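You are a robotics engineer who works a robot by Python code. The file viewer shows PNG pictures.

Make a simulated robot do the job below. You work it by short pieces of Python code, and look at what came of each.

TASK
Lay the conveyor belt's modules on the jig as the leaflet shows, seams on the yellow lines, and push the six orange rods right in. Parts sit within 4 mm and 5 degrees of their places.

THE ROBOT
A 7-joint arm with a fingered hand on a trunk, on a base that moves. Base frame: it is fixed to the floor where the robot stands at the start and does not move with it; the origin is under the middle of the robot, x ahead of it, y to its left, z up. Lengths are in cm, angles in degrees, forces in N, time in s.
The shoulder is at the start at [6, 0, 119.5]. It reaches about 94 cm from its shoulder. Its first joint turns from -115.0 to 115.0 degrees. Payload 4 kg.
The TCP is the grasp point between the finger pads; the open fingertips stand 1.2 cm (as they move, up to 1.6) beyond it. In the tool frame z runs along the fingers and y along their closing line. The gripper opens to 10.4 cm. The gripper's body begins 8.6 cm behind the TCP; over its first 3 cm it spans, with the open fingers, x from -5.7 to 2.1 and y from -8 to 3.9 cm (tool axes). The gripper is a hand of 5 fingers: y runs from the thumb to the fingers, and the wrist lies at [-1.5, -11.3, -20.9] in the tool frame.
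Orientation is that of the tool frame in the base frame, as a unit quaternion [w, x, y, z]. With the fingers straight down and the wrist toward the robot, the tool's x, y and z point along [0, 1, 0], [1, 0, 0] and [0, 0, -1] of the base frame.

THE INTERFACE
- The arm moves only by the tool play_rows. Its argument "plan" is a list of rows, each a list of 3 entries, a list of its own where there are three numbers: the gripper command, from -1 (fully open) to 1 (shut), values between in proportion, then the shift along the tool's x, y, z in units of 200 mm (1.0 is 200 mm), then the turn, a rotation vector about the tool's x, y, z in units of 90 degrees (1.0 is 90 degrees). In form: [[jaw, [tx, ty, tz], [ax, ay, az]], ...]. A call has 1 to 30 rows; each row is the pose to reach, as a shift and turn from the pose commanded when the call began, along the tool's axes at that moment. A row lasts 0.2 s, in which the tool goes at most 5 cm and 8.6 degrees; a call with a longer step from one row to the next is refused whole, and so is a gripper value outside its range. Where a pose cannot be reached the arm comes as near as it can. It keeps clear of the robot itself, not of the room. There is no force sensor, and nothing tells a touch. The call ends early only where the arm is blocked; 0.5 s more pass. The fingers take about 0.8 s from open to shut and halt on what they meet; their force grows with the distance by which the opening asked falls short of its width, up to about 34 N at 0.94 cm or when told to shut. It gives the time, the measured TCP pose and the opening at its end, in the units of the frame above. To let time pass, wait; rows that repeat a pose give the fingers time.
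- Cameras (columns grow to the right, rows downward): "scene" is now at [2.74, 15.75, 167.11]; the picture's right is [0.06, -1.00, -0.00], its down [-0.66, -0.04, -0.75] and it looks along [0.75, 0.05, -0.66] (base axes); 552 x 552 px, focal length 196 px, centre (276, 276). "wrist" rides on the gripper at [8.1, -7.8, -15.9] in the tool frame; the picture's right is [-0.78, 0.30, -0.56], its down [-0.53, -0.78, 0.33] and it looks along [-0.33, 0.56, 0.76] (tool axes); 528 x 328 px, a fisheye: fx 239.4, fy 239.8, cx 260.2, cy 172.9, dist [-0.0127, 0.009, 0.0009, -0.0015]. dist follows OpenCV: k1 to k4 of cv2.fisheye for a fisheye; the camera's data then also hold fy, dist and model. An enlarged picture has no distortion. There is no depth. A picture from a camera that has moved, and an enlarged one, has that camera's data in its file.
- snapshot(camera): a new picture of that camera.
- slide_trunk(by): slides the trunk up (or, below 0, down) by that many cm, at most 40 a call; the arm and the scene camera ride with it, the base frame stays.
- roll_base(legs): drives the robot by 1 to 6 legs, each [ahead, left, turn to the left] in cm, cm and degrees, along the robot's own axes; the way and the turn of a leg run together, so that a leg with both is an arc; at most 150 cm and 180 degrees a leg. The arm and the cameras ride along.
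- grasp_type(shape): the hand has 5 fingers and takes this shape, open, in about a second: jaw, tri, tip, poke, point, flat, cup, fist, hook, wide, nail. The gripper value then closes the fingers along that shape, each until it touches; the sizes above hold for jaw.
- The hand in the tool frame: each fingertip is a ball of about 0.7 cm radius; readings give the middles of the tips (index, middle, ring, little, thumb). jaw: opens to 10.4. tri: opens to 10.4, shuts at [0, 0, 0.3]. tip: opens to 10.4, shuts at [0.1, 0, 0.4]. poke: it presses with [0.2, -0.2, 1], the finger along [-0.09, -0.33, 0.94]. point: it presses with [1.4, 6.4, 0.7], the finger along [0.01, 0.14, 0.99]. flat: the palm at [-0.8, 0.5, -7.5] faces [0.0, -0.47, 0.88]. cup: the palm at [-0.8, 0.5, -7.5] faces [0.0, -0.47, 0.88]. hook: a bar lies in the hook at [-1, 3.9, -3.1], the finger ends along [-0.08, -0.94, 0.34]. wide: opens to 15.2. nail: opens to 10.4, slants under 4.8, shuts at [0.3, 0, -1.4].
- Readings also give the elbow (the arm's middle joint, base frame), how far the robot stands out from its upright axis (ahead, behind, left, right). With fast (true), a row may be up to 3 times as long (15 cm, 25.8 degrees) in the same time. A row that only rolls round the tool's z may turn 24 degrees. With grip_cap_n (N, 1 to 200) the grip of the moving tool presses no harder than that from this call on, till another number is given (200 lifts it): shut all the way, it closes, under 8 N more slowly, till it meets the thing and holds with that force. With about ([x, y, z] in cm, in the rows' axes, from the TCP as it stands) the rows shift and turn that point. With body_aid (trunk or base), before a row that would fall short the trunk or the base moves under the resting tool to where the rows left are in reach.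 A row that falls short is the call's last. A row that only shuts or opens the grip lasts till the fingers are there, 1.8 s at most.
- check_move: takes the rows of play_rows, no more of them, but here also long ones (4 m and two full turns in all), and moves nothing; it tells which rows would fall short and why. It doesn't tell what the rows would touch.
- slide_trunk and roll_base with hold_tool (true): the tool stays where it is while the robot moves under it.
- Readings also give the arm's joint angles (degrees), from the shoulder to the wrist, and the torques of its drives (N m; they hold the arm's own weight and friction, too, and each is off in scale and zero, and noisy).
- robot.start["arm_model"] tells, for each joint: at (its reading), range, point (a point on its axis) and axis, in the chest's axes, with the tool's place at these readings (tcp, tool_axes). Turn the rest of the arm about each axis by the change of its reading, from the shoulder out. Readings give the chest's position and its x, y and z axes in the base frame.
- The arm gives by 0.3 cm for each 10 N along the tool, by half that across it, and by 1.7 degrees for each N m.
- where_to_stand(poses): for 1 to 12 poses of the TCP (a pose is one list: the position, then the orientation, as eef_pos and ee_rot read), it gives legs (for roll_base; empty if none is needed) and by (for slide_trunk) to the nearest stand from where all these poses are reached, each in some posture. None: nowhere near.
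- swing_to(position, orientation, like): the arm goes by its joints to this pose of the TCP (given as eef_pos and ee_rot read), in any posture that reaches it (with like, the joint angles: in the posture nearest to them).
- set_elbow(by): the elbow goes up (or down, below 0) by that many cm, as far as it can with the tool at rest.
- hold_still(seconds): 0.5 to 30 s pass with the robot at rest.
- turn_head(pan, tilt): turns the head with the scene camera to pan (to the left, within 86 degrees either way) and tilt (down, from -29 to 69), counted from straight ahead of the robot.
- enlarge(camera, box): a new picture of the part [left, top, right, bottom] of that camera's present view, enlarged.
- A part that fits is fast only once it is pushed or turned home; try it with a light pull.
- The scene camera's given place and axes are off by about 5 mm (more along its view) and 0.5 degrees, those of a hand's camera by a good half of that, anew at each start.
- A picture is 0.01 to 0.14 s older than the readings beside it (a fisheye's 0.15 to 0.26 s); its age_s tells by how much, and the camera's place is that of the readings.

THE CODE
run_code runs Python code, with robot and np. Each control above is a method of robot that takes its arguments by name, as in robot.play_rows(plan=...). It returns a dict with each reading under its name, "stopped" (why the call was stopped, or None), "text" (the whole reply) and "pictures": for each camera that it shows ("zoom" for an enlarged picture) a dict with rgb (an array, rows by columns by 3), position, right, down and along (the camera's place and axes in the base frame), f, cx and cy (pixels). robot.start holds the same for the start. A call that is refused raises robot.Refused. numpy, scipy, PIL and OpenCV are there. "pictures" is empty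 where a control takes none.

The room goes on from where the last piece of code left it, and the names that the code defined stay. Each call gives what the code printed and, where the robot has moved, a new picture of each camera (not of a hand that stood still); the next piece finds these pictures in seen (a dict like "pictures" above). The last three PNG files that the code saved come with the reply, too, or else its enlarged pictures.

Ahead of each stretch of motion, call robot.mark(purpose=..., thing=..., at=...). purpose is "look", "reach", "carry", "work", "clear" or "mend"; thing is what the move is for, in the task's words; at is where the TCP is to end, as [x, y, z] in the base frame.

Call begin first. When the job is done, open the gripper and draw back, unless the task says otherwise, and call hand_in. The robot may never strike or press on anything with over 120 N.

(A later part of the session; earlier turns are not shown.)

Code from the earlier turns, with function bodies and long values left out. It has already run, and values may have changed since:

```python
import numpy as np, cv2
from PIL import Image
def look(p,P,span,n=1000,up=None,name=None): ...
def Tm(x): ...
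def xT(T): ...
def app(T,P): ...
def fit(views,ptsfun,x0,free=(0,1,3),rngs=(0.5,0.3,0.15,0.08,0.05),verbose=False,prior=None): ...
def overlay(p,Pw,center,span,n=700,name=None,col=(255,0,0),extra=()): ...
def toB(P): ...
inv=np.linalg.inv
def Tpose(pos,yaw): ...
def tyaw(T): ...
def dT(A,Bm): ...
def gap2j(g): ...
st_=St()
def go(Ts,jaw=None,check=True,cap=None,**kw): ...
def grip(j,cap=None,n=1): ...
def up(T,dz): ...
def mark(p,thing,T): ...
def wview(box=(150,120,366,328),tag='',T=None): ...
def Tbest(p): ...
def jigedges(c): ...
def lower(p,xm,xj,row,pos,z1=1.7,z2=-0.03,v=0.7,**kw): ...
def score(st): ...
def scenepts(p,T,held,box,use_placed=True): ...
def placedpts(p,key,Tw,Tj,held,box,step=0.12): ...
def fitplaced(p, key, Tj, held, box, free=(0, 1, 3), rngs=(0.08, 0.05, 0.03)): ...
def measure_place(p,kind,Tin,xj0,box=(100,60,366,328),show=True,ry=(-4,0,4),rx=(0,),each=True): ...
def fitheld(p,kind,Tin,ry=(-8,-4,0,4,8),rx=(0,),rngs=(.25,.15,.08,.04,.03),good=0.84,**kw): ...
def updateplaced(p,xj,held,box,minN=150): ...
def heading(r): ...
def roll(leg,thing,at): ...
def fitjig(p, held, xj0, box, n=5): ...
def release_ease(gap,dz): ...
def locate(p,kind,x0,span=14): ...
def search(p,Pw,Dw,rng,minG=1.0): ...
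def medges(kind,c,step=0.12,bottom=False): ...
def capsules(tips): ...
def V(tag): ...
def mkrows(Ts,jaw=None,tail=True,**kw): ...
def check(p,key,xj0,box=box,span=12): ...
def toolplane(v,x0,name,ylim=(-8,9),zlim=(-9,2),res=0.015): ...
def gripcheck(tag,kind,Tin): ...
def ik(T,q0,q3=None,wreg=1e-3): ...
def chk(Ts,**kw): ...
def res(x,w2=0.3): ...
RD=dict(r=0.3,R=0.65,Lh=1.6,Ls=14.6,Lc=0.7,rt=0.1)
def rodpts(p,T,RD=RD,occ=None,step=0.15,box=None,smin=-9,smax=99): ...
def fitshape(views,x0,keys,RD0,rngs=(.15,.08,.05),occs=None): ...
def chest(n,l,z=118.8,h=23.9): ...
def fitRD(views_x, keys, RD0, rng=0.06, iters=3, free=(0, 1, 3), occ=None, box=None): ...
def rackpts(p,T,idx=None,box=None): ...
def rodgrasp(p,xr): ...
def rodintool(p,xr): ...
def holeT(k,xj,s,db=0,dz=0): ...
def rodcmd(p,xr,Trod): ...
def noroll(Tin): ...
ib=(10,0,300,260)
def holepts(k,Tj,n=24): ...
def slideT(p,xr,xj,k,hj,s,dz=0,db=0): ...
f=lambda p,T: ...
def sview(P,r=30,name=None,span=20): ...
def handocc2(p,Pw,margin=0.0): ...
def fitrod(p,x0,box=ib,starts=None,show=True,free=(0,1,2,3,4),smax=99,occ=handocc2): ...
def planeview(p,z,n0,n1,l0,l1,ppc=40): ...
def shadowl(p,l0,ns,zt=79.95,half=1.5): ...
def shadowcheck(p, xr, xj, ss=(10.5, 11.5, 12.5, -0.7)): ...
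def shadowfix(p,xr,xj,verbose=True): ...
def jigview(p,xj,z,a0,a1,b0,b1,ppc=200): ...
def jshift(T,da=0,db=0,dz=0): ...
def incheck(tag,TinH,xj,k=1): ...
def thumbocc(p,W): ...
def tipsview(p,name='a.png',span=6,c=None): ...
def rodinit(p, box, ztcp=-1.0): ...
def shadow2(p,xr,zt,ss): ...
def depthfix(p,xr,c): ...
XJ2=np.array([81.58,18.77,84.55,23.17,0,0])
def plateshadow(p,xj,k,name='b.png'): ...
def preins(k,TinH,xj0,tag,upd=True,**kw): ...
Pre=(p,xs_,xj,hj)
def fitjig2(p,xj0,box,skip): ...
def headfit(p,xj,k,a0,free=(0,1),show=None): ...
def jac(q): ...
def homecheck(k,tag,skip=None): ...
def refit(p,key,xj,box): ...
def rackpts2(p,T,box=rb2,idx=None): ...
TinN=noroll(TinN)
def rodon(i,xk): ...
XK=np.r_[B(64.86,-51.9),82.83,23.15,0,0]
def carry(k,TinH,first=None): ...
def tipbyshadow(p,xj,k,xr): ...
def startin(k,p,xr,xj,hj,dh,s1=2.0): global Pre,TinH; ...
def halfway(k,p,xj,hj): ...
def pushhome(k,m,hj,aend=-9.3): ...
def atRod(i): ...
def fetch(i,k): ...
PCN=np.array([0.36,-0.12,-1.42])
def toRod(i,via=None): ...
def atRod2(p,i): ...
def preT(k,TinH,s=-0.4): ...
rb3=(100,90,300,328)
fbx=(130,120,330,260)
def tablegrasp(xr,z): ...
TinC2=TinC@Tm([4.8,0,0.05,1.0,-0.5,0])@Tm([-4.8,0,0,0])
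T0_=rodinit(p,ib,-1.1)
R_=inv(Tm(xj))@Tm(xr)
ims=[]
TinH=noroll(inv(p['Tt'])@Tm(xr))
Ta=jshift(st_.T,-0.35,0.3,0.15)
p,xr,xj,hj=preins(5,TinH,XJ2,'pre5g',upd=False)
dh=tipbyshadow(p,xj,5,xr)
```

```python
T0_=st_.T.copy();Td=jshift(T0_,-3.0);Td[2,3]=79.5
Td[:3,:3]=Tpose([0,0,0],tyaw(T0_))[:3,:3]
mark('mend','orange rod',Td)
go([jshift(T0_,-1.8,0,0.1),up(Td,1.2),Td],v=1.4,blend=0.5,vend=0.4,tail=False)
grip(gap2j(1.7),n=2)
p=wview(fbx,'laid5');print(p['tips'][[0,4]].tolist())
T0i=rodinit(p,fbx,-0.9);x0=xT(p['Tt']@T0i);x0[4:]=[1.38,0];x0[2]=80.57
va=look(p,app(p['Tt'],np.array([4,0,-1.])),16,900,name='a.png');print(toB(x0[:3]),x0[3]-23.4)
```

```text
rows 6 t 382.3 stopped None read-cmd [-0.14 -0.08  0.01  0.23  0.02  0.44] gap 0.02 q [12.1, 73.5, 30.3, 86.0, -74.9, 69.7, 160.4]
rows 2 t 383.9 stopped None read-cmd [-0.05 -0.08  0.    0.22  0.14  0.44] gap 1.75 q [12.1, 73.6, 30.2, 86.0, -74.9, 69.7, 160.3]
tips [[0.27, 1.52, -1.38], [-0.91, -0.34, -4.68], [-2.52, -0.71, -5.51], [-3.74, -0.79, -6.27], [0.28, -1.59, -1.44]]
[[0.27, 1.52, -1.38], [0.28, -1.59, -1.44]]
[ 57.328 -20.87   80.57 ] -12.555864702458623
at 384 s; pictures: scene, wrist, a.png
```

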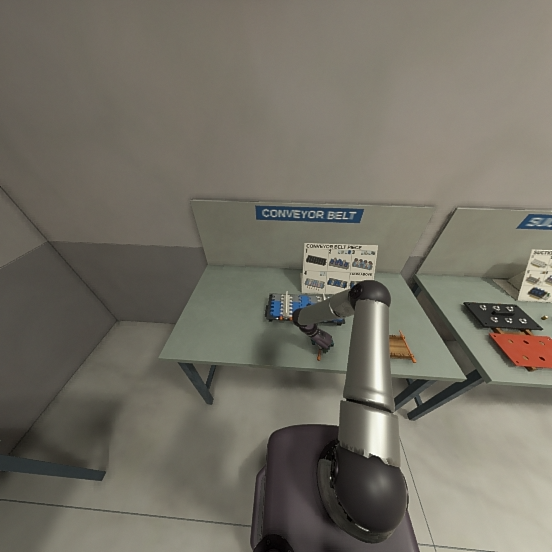

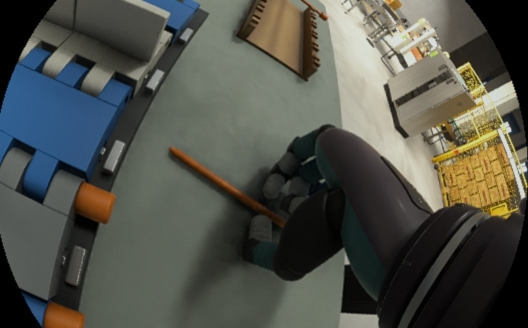

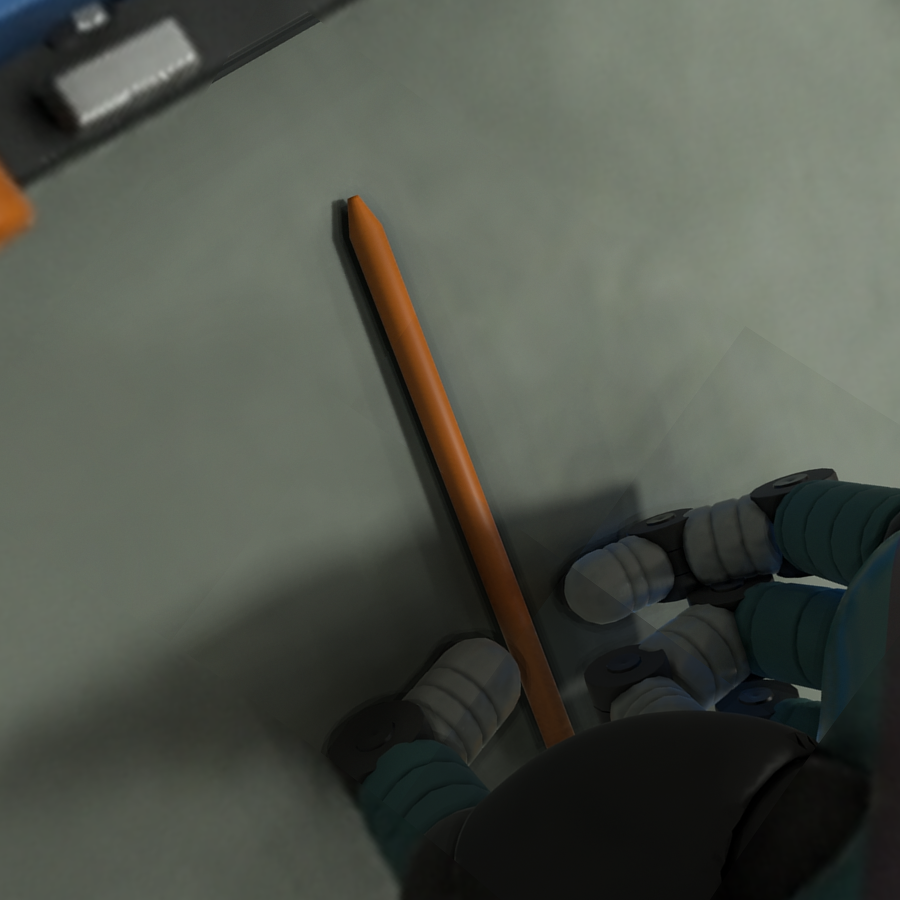

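```python
import inspect
p=wview(fbx,'laid5b')
xr,st=fit([p],lambda p,T:rodpts(p,T,RD,occ=handocc2,box=fbx),x0,free=(0,1,3),rngs=(.2,.12,.08,.05))
print(xr,st,toB(xr[:3]),rodintool(p,xr));print(p['tips'])
overlay(p,app(Tm(xr),rodpts(p,Tm(xr),RD,occ=handocc2,box=fbx)[0]),app(Tm(xr),np.array([7,0,0.])),20,1100,'a.png')
Tg=tablegrasp(xr,79.1);print(Tg[:3,3],st_.T[:3,3],dT(st_.T,Tg))
```

```text
[60.933  3.735 80.57  10.043  1.38   0.   ] ['111/111 in, mad 0.67px'] [ 57.405 -20.771  80.57 ] neck x -6.01 | at TCP y -0.09 z -0.92 | yaw 2.36 pitch(+tip down) 1.28 | tip [ 8.66  0.27 -0.73]
[[ 0.27  1.52 -1.38]
 [-0.91 -0.34 -4.68]
 [-2.52 -0.71 -5.51]
 [-3.74 -0.79 -6.27]
 [ 0.28 -1.59 -1.44]]
[65.365  4.436 79.1  ] [66.903  4.742 79.5  ] [-1.538 -0.306 -0.4    0.     0.    -8.919]
at 384 s; pictures: a.png
```

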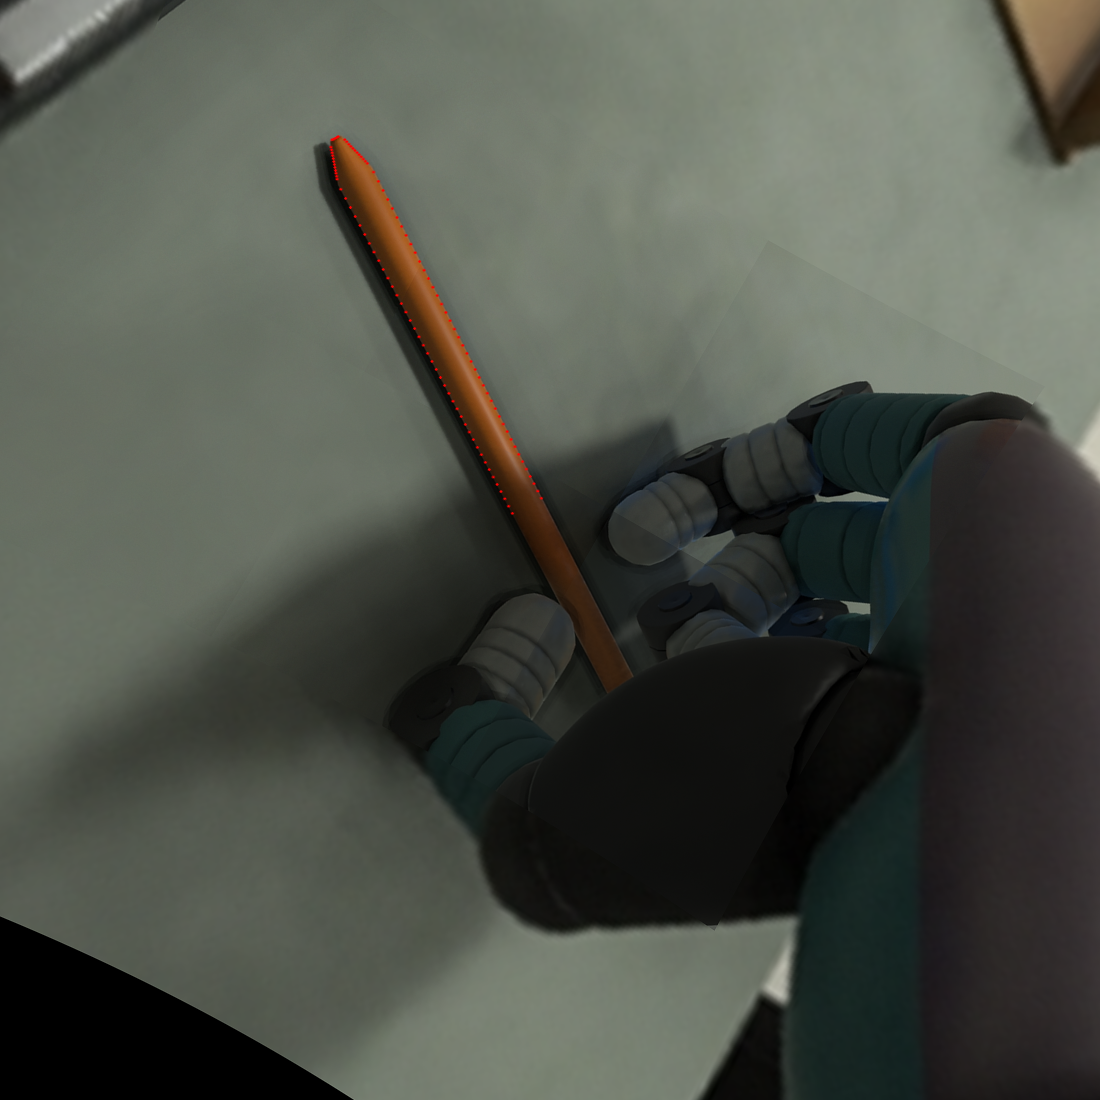

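```python
mark('mend','orange rod',Tg)
go([up(Tg,0.35),Tg],jaw=gap2j(1.5),v=0.8,blend=0.2,vend=0.2)
p=wview(fbx,'laid5c')
xr,st=fit([p],lambda p,T:rodpts(p,T,RD,occ=handocc2,box=fbx),xr,free=(0,1,3),rngs=(.2,.12,.08,.05))
print(xr,st,toB(xr[:3]),rodintool(p,xr));print(p['tips'],p['Tt'][:3,3])
overlay(p,app(Tm(xr),rodpts(p,Tm(xr),RD,occ=handocc2,box=fbx)[0]),app(Tm(xr),np.array([7,0,0.])),20,1100,'a.png')
```

```text
rows 5 t 385.5 stopped None read-cmd [ 0.02  0.01  0.21 -0.23 -0.12  0.51] gap 1.56 q [11.9, 74.3, 30.5, 84.9, -69.9, 71.8, 165.5]
[60.771  3.791 80.57   9.857  1.38   0.   ] ['128/128 in, mad 0.44px'] [ 57.278 -20.656  80.57 ] neck x -4.64 | at TCP y -0.14 z -1.25 | yaw -6.31 pitch(+tip down) 1.46 | tip [ 9.96 -1.24 -1.  ]
[[ 0.29  1.48 -1.39]
 [-0.91 -0.34 -4.68]
 [-2.52 -0.71 -5.51]
 [-3.61 -0.99 -6.25]
 [ 0.18 -1.52 -1.49]] [65.378  4.443 79.205]
at 386 s; pictures: scene, wrist, a.png
```

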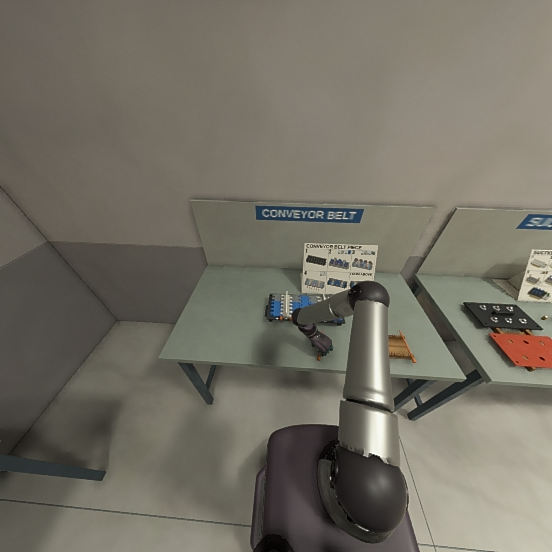

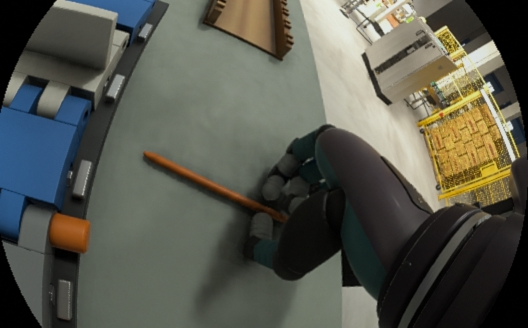

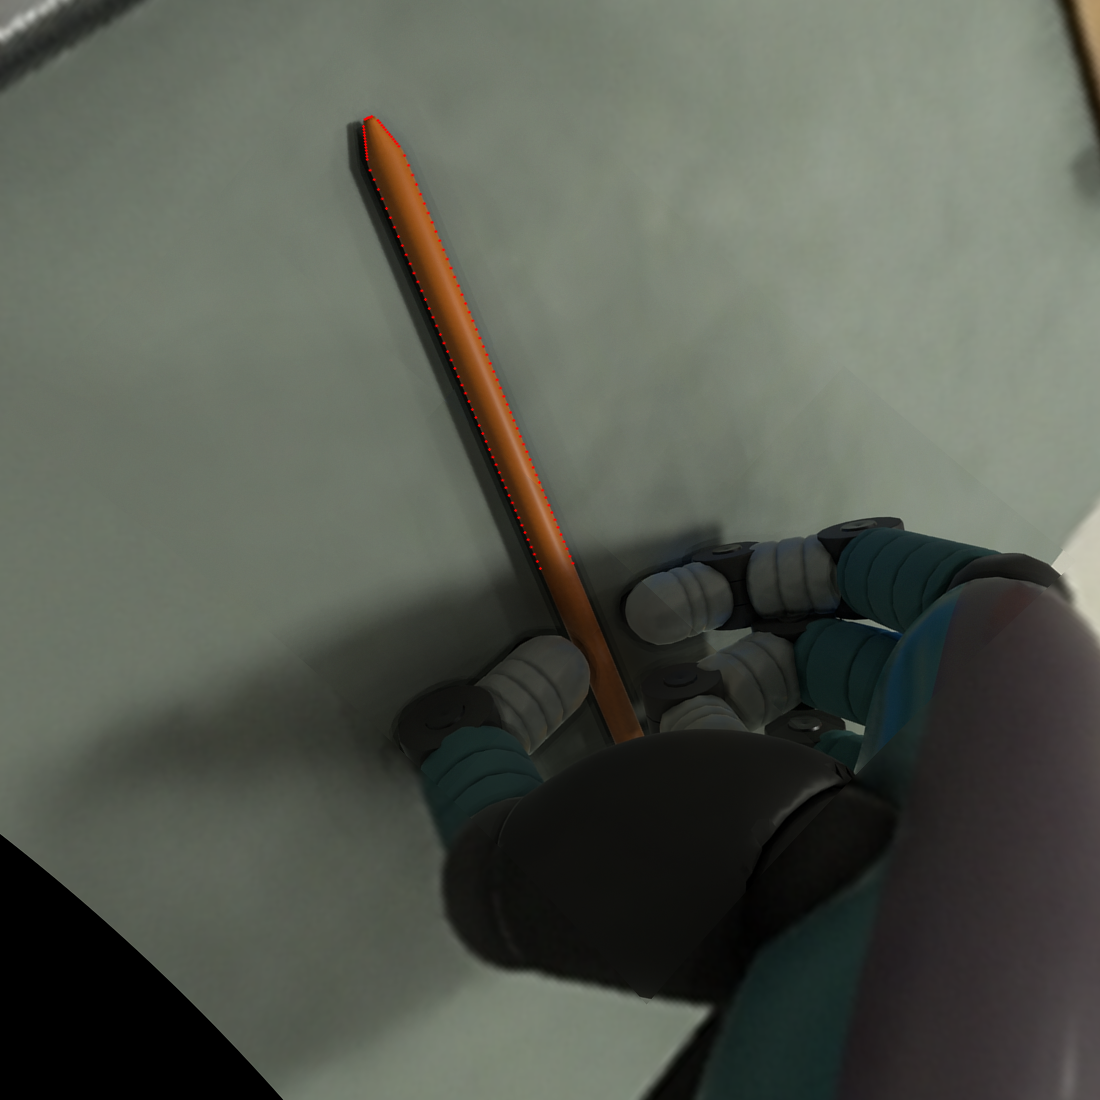

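```python
Tp=preT(5,TinC2,-0.3);Ta=preT(5,TinC2,-2.0);print(dT(st_.T,Ta),dT(Ta,Tp))
mark('carry','orange rod',Tp)
grip(1,cap=3.5,n=1)
go([up(st_.T,1.8),Ta,Tp],v=1.3,blend=0.6,vend=0.3,acc=0.7)
p,xr,xj,hj=preins(5,TinC2,XJ2,'pre5c');dh=tipbyshadow(p,xj,5,xr);print(dh)
```

```text
[ 0.962 -0.501  5.147 -0.296  1.034 13.327] [1.563 0.669 0.    0.    0.    0.   ]
rows 1 t 386.4 stopped None read-cmd [ 0.   -0.25  0.36 -0.23 -0.12  0.39] gap 0.66 q [12.0, 74.3, 30.4, 85.0, -69.8, 71.9, 165.5]
tips [[0.42, 0.81, -1.39], [-0.91, -0.34, -4.68], [-2.52, -0.71, -5.51], [-3.61, -0.99, -6.25], [0.26, -1.2, -1.5]]
rows 9 t 388.4 stopped None read-cmd [-0.11 -0.09  0.1   0.01  0.23  0.31] gap 0.37 q [14.1, 67.3, 32.4, 88.9, -73.9, 71.6, 153.7]
[[0.43, 0.64, -1.47], [0.12, -1.12, -1.58]]
rod neck x -4.53 | at TCP y -0.06 z -1.26 | yaw -7.77 pitch(+tip down) -0.75 | tip [10.02 -1.43 -1.39] ['240/240 in, mad 0.07px']
jig [81.682 18.831 84.621 22.955  0.402 -0.065] ['433/749 in, mad 0.83px']
   (6, 'Lb') [-0.08 -0.06  0.   -0.39] ['117/206 in, mad 0.64px']
   (6, 'Sf') [-0.03 -0.07  0.   -0.23] ['178/337 in, mad 0.86px']
   (5, 'Lf') [ 0.   -0.03  0.    0.57] ['241/410 in, mad 0.75px']
hole [-7.46 -7.56  0.8 ] tip-hole [-0.72  0.14 -0.02] rod yaw,pitch [1.5  0.12]
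table shadow [[0.6, -0.56, 75.67], [1.2, -0.67, 48.95], [1.8, -0.83, 13.09], [9.5, 0.29, 69.0], [10.5, 0.27, 72.11], [11.5, 0.27, 71.42], [12.5, 0.24, 71.39]]
camera in jig [-9.13 -0.77 15.36] view slope 0.462 light slope 0.476
plate shadow rows 30 sd 0.001 tip b -7.42 z 0.77 (fit z 0.78)
-0.0017110866801091085
at 388 s; pictures: scene, wrist, a.png, b.png
```

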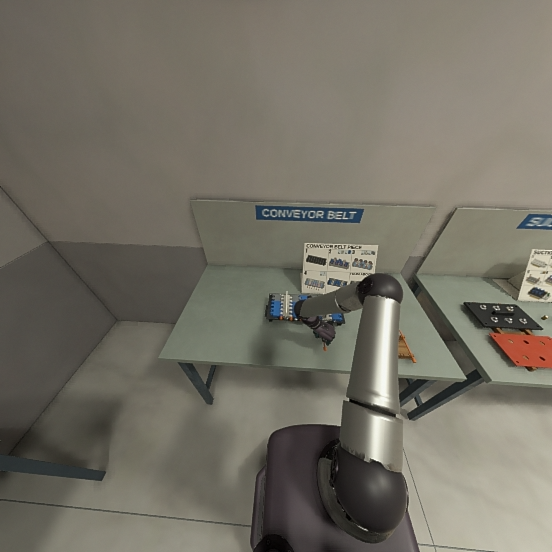

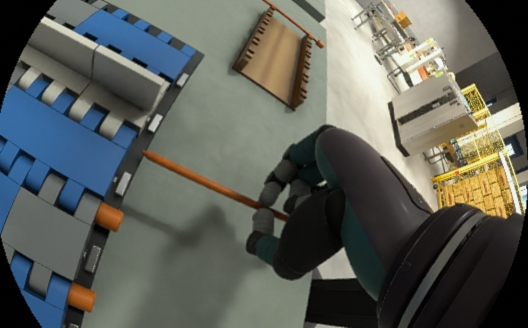

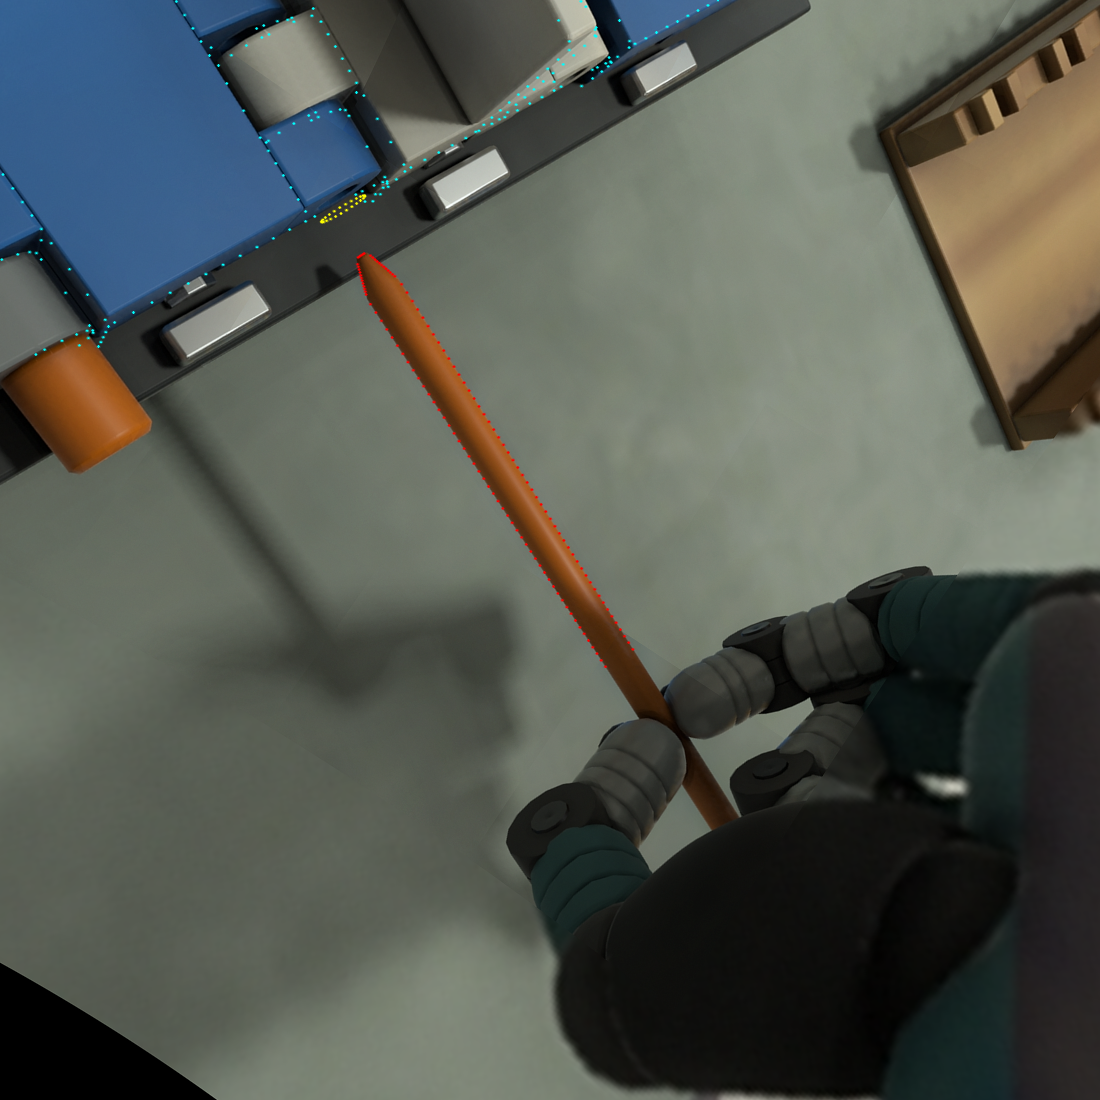

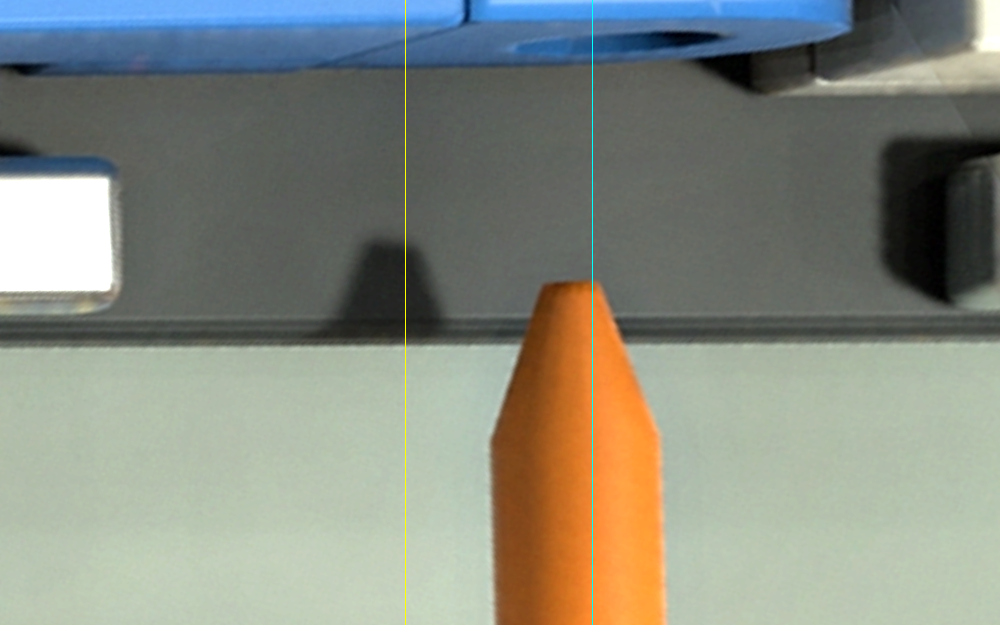

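```python
hj=np.array([-7.4,-7.59,0.8])
startin(5,p,xr,xj,hj,0.0,s1=2.2)
p,xj,S7=incheck('in5c',TinH,xj,5)
```

```text
tip-hole [-0.78  0.17 -0.02] [1.5  0.12]
[ 0.1    0.145  0.002 -0.125 -0.186 -1.499]
rows 8 t 390.4 stopped None read-cmd [-0.13 -0.04 -0.11  0.16  0.18  0.64] gap 0.34 q [13.2, 69.7, 32.7, 81.9, -72.8, 73.7, 150.4]
[[ 0.43  0.64 -1.47]
 [-0.81 -0.33 -5.34]
 [ 0.31 -1.12 -1.51]]
jig [81.618 18.993 84.774 22.79   0.555  0.259] ['525/1010 in, mad 0.97px']
expected tip [-5.282 -7.706  0.598]
at 390 s; pictures: scene, wrist, a.png, c.png, b.png
```

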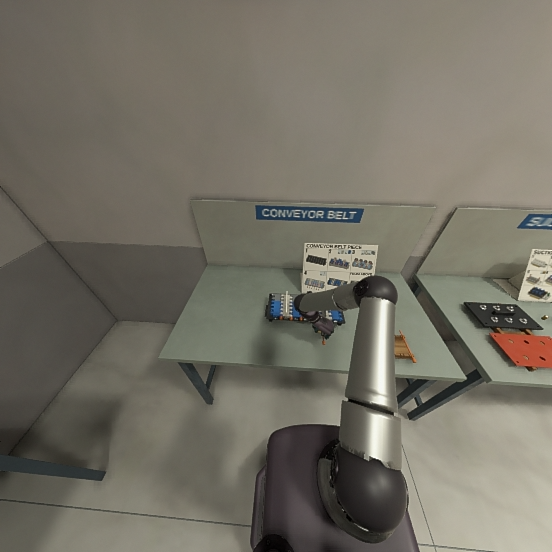

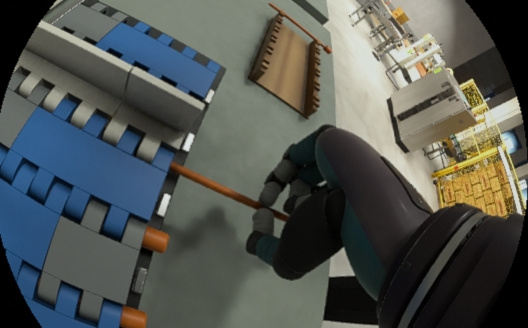

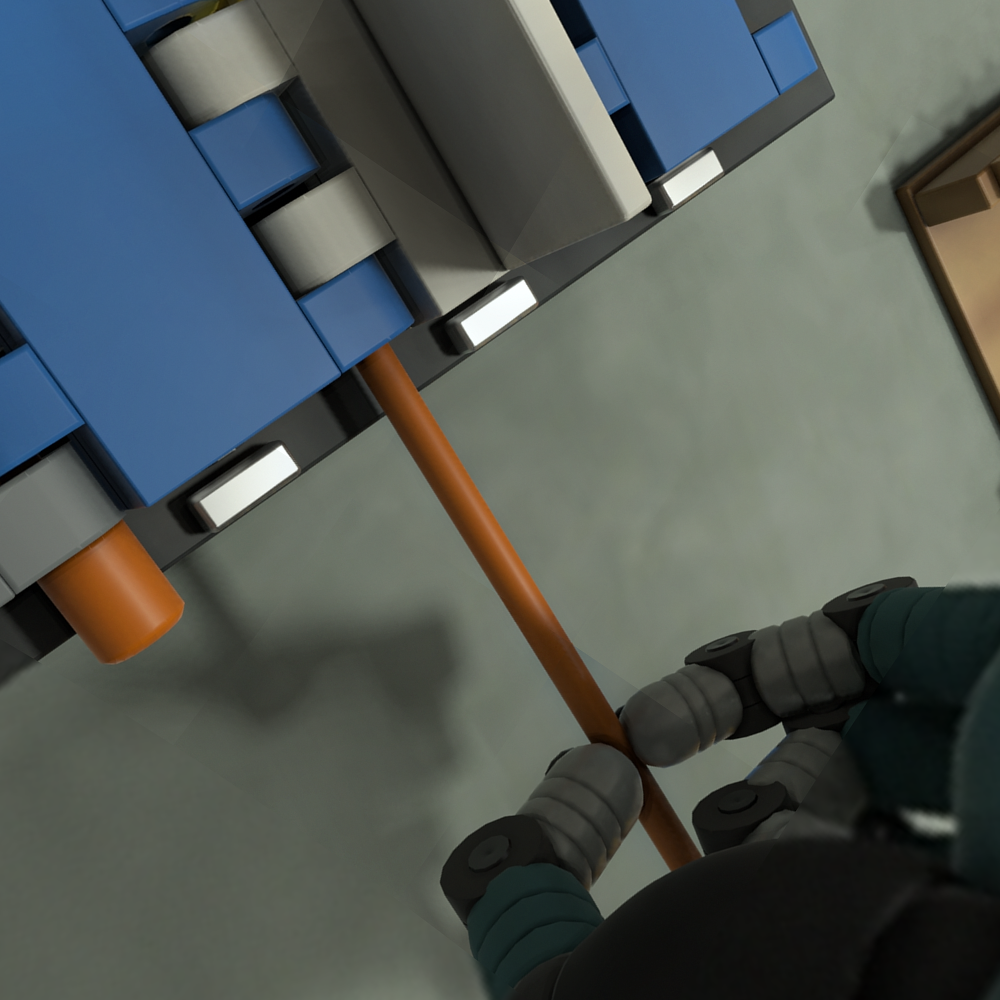

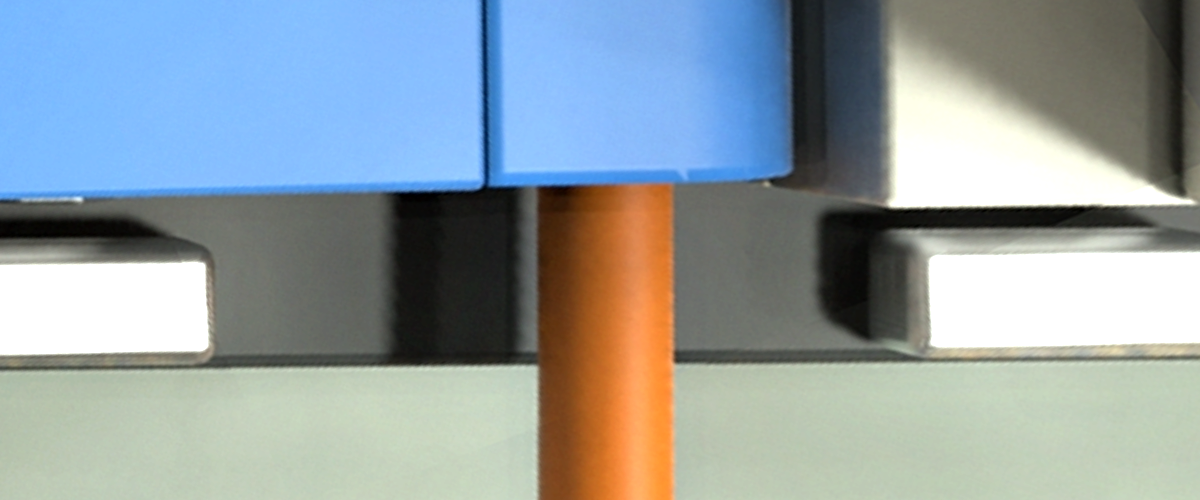

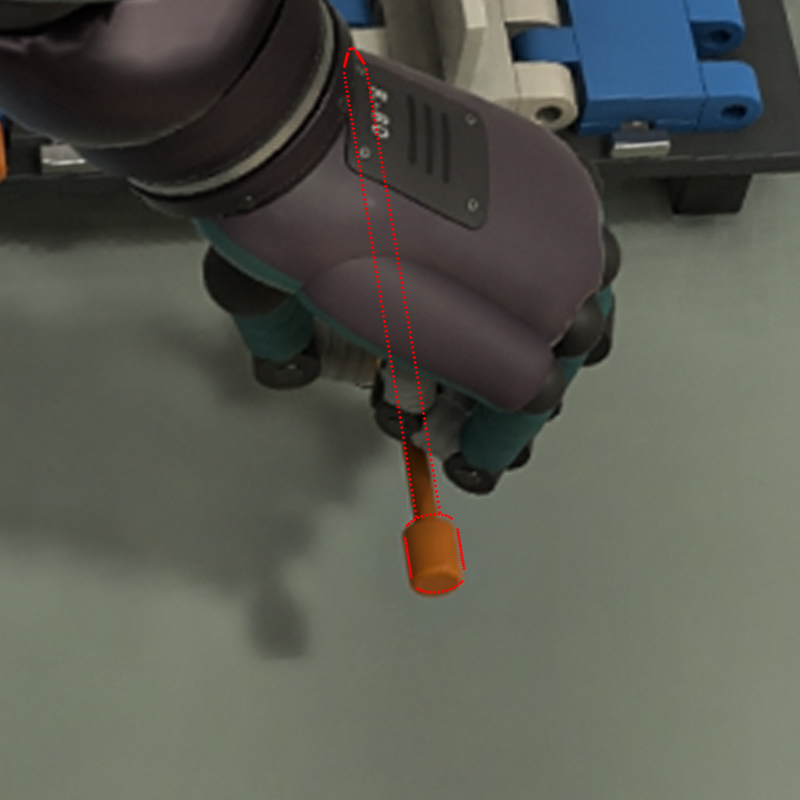

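```python
for x_ in (XJ2,Pre[2],xj):
    R_=inv(Tm(x_))@p['Tt']@TinH;print(app(R_,np.array([4.8,0,0])),app(R_,np.array([RD['Ls'],0,0])))
hj=np.array([-7.3,-7.55,0.8])
p,xj,m=halfway(5,p,Pre[2],hj);m=app(inv(Tm(xj))@p['Tt'],PCN);print(m)
```

```text
[-15.094  -7.504   0.89 ] [-5.204 -7.484  0.839]
[-15.189  -7.578   0.704] [-5.299 -7.521  0.722]
[-15.171  -7.792   0.555] [-5.282 -7.706  0.598]
grip point [-15.19  -7.58   0.7 ]
rows 5 t 391.8 stopped None read-cmd [-0.16 -0.16 -0.08  0.16  0.18  0.64] gap 0.3 q [10.7, 74.5, 32.9, 68.2, -71.5, 77.0, 142.3]
rows 1 t 393.2 stopped None read-cmd [-0.15 -0.15 -0.07  0.17  0.07  0.64] gap 2.12 q [10.7, 74.4, 32.9, 68.2, -71.6, 77.0, 142.4]
tips [[0.17, 1.8, -1.23], [-0.8, -0.46, -4.75], [-2.55, -0.7, -5.62], [-3.59, -0.79, -6.14], [0.33, -1.93, -1.56]]
rows 5 t 394.9 stopped None read-cmd [ 0.   -0.07 -0.04  0.17  0.07  0.64] gap 2.12 q [13.7, 68.2, 32.4, 86.8, -73.3, 72.3, 153.7]
rows 1 t 396.5 stopped None read-cmd [-0.01 -0.08 -0.06  0.17  0.07  0.64] gap 0.34 q [13.7, 68.2, 32.4, 86.8, -73.3, 72.3, 153.6]
tips [[0.33, 0.57, -1.48], [-0.84, -0.47, -4.98], [-2.55, -0.76, -5.86], [-3.6, -0.84, -6.38], [0.27, -1.02, -1.58]]
jig [81.607 18.853 84.537 23.13   0.593 -0.353] ['439/782 in, mad 0.93px']
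[[-17.24  -8.27   0.57]
 [-17.09  -6.68   0.68]]
[-17.116  -7.585   0.511]
at 397 s; pictures: scene, wrist, a.png
```

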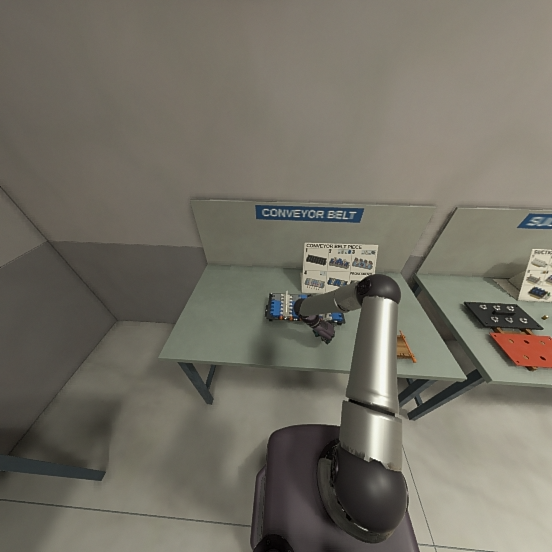

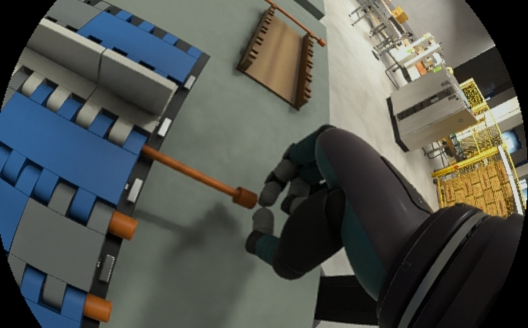

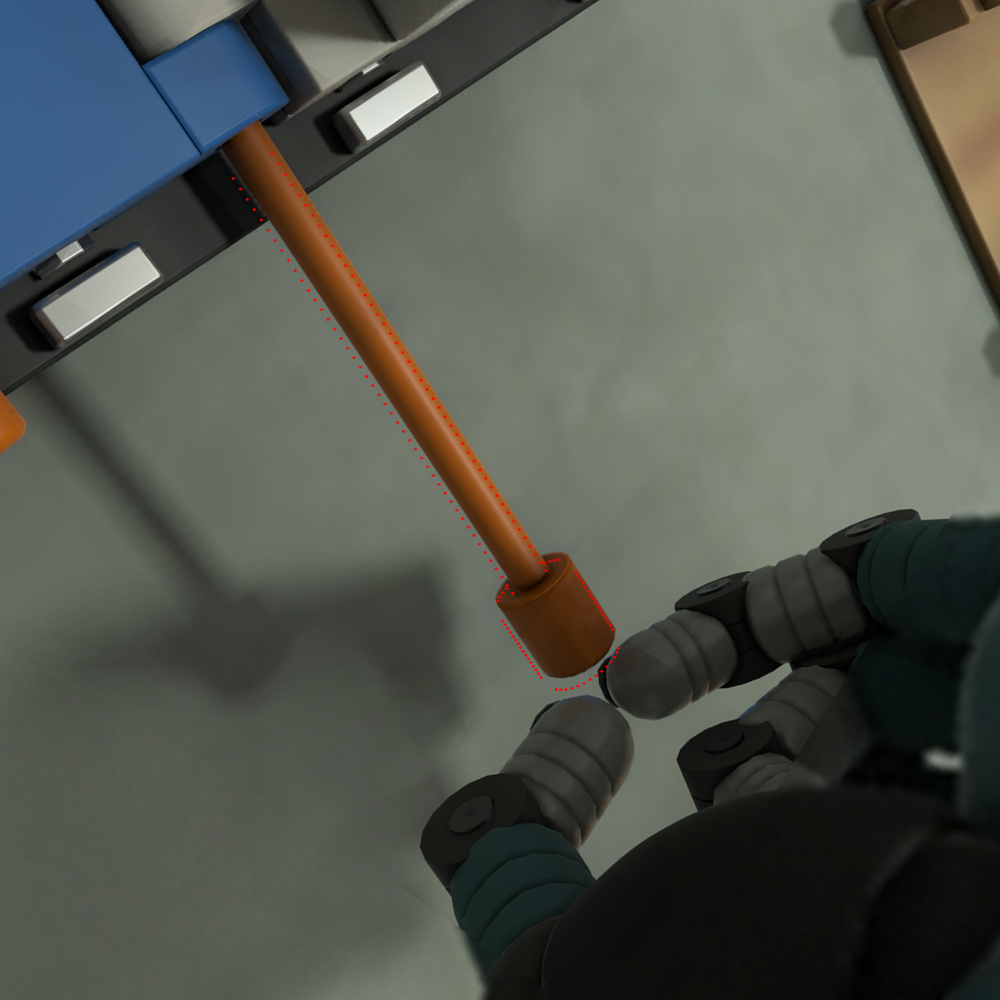

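```python
p,xj=pushhome(5,m,hj,aend=-9.25)
```

```text
rows 9 t 398.7 stopped None read-cmd [-0.13 -0.01 -0.09  0.17  0.07  0.64] gap 0.34 q [10.0, 74.4, 32.3, 67.2, -70.7, 77.1, 141.6]
[[0.36, 0.94, -1.44], [0.26, -0.95, -1.47]]
jig [81.591 18.886 84.595 23.055  0.086 -0.078] ['358/493 in, mad 0.77px']
   (6, 'Lb') [ 0.05 -0.05  0.   -0.38] ['343/470 in, mad 0.57px']
   (6, 'Sf') [ 0.08 -0.09  0.    0.26] ['212/259 in, mad 0.66px']
   (5, 'Sb') [0.06 0.05 0.   0.44] ['142/161 in, mad 0.58px']
   (5, 'Lf') [ 0.14 -0.02  0.    0.78] ['355/521 in, mad 0.92px']
tips in jig [[-9.41, -8.54, 1.09], [-9.26, -6.65, 1.12]]
at 399 s; pictures: scene, wrist, a.png
```

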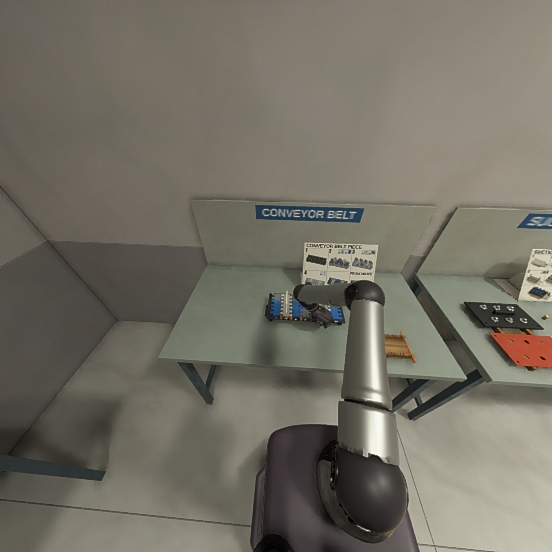

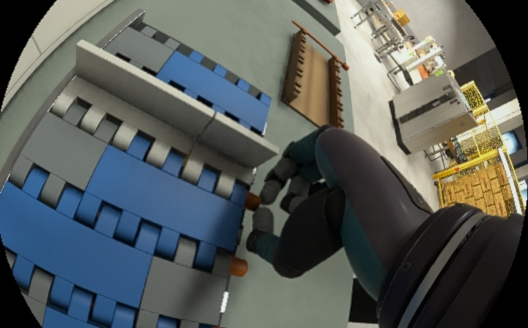

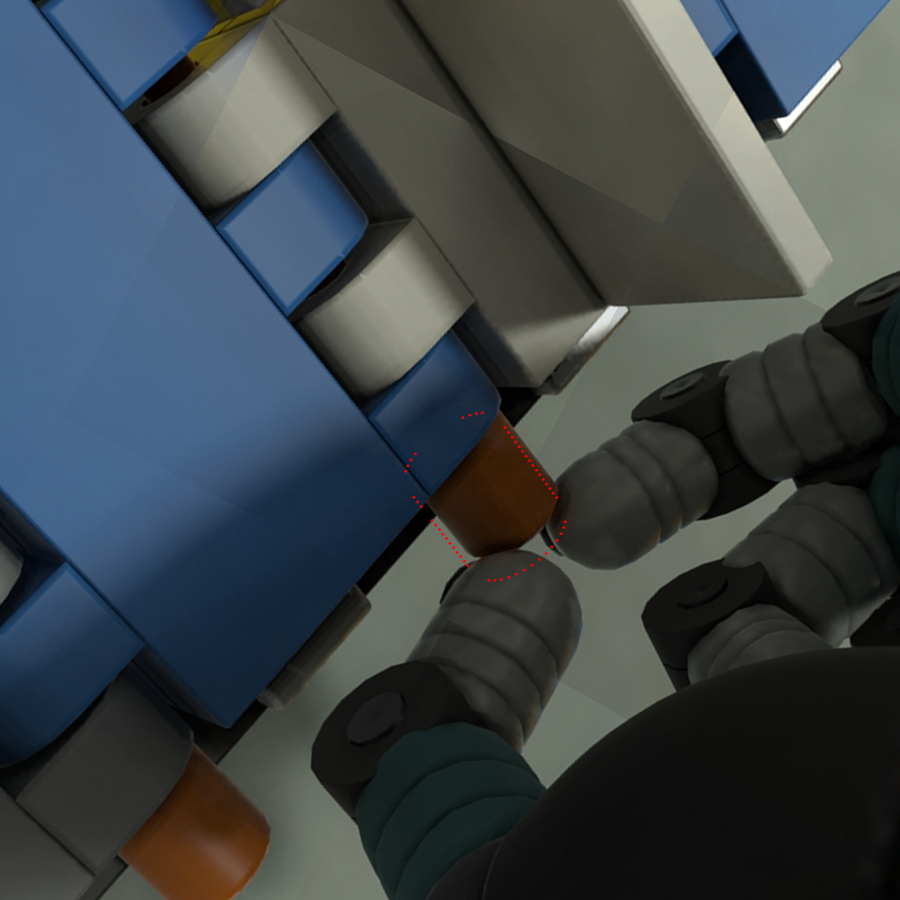

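```python
Tg=rodon(5,XK)@inv(TinN);print(Tg[:3,3],toB(Tg[:3,3]))
p,xr,e=toRod(5,[jshift(st_.T,-2.5,0,0.4),jshift(st_.T,-5,-6,0.9)])
atRod2(p,5)
```

```text
[ 81.678 -31.56   81.68 ] [ 62.426 -61.402  81.68 ]
rows 18 t 402.9 stopped None read-cmd [ 0.17 -0.1  -0.23  0.32  0.16  0.21] gap 1.32 q [47.1, 74.0, 21.4, 69.4, -83.0, 48.9, 118.3]
[[0.27, 1.43, -1.28], [0.2, -1.41, -1.5]] cam-cmd [ 0.27 -0.06 -0.15]
[ 64.805 -52.03   82.316] [22.991 -0.141  0.732] ['150/288 in, mad 0.92px']
neck x -4.57 | at TCP y -0.05 z -0.62 | yaw -6.57 pitch(+tip down) -0.16 | tip [10.02 -1.2  -0.65] ['77/129 in, mad 0.66px']
off [-0.1   0.05  0.52]
[ 64.839 -51.935  82.131] [22.258 -0.15   0.2  ] ['105/288 in, mad 1.35px']
cleats only [ 64.807 -51.961  82.135] [22.621 -0.15   0.2  ] ['58/154 in, mad 1.38px']
neck x -4.76 | at TCP y -0.19 z -0.53 | yaw -5.84 pitch(+tip down) -0.18 | tip [ 9.86 -1.2  -0.56] ['51/127 in, mad 1.03px']
neck x -4.76 | at TCP y -0.20 z -0.53 | yaw -5.83 pitch(+tip down) -0.18 | tip [ 9.86 -1.2  -0.56] ['49/127 in, mad 1.12px']
at 403 s; pictures: scene, wrist, a.png
```

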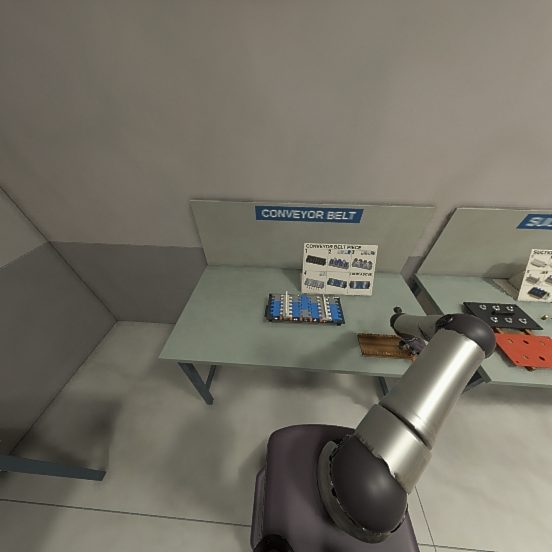

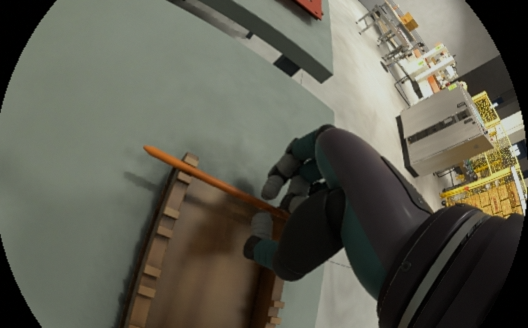

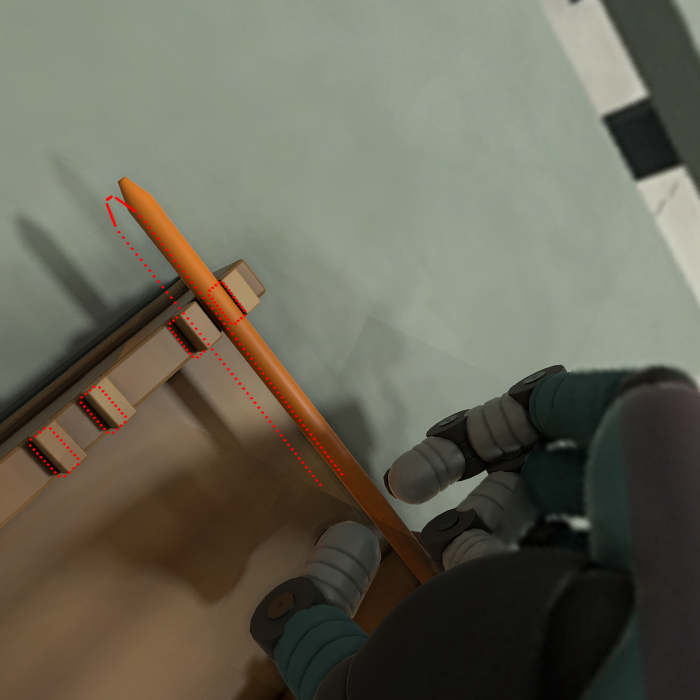

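```python
p=wview(rb3,'at rod6 b');print(p['tips'][[0,4]].tolist(),'cam-cmd',(np.array(p['raw']['position'])-app(p['Tcmd'],np.array([8.1,-7.8,-15.9]))).round(2), p['Tt'][:3,3], st_.T[:3,3])
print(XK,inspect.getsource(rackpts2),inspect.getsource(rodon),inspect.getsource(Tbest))
overlay(p,app(Tm(XK),rackpts2(p,Tm(XK),rb3)[0]),app(p['Tt'],np.array([4,2,-1.])),18,1000,'a.png')
T0_=rodinit(p,rb3,-1.2);xr=fitrod(p,xT(p['Tt']@T0_),rb3,show=False);print(xr,xT(rodon(5,XK)))
```

```text
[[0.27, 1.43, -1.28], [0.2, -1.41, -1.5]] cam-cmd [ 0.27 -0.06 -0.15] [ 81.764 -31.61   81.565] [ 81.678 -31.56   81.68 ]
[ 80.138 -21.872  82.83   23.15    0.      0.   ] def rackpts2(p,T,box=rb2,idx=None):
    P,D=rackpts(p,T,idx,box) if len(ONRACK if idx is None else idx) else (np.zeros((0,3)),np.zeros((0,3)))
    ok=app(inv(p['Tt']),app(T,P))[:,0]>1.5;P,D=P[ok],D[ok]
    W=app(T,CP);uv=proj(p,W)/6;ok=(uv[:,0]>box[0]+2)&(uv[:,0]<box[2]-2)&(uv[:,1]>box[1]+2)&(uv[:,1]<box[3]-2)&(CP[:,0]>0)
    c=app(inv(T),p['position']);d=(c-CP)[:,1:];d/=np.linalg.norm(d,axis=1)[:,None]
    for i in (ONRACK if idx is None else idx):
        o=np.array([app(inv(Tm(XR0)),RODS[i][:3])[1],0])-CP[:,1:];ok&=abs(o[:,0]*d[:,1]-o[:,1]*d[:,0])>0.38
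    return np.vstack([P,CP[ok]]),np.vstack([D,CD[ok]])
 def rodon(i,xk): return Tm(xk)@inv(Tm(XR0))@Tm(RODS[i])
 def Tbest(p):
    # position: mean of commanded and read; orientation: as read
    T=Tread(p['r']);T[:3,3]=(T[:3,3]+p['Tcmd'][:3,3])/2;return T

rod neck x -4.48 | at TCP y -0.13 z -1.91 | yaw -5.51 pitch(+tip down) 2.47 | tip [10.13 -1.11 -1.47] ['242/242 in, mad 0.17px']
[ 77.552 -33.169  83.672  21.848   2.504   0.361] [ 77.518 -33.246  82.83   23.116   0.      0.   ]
at 403 s; pictures: a.png
```

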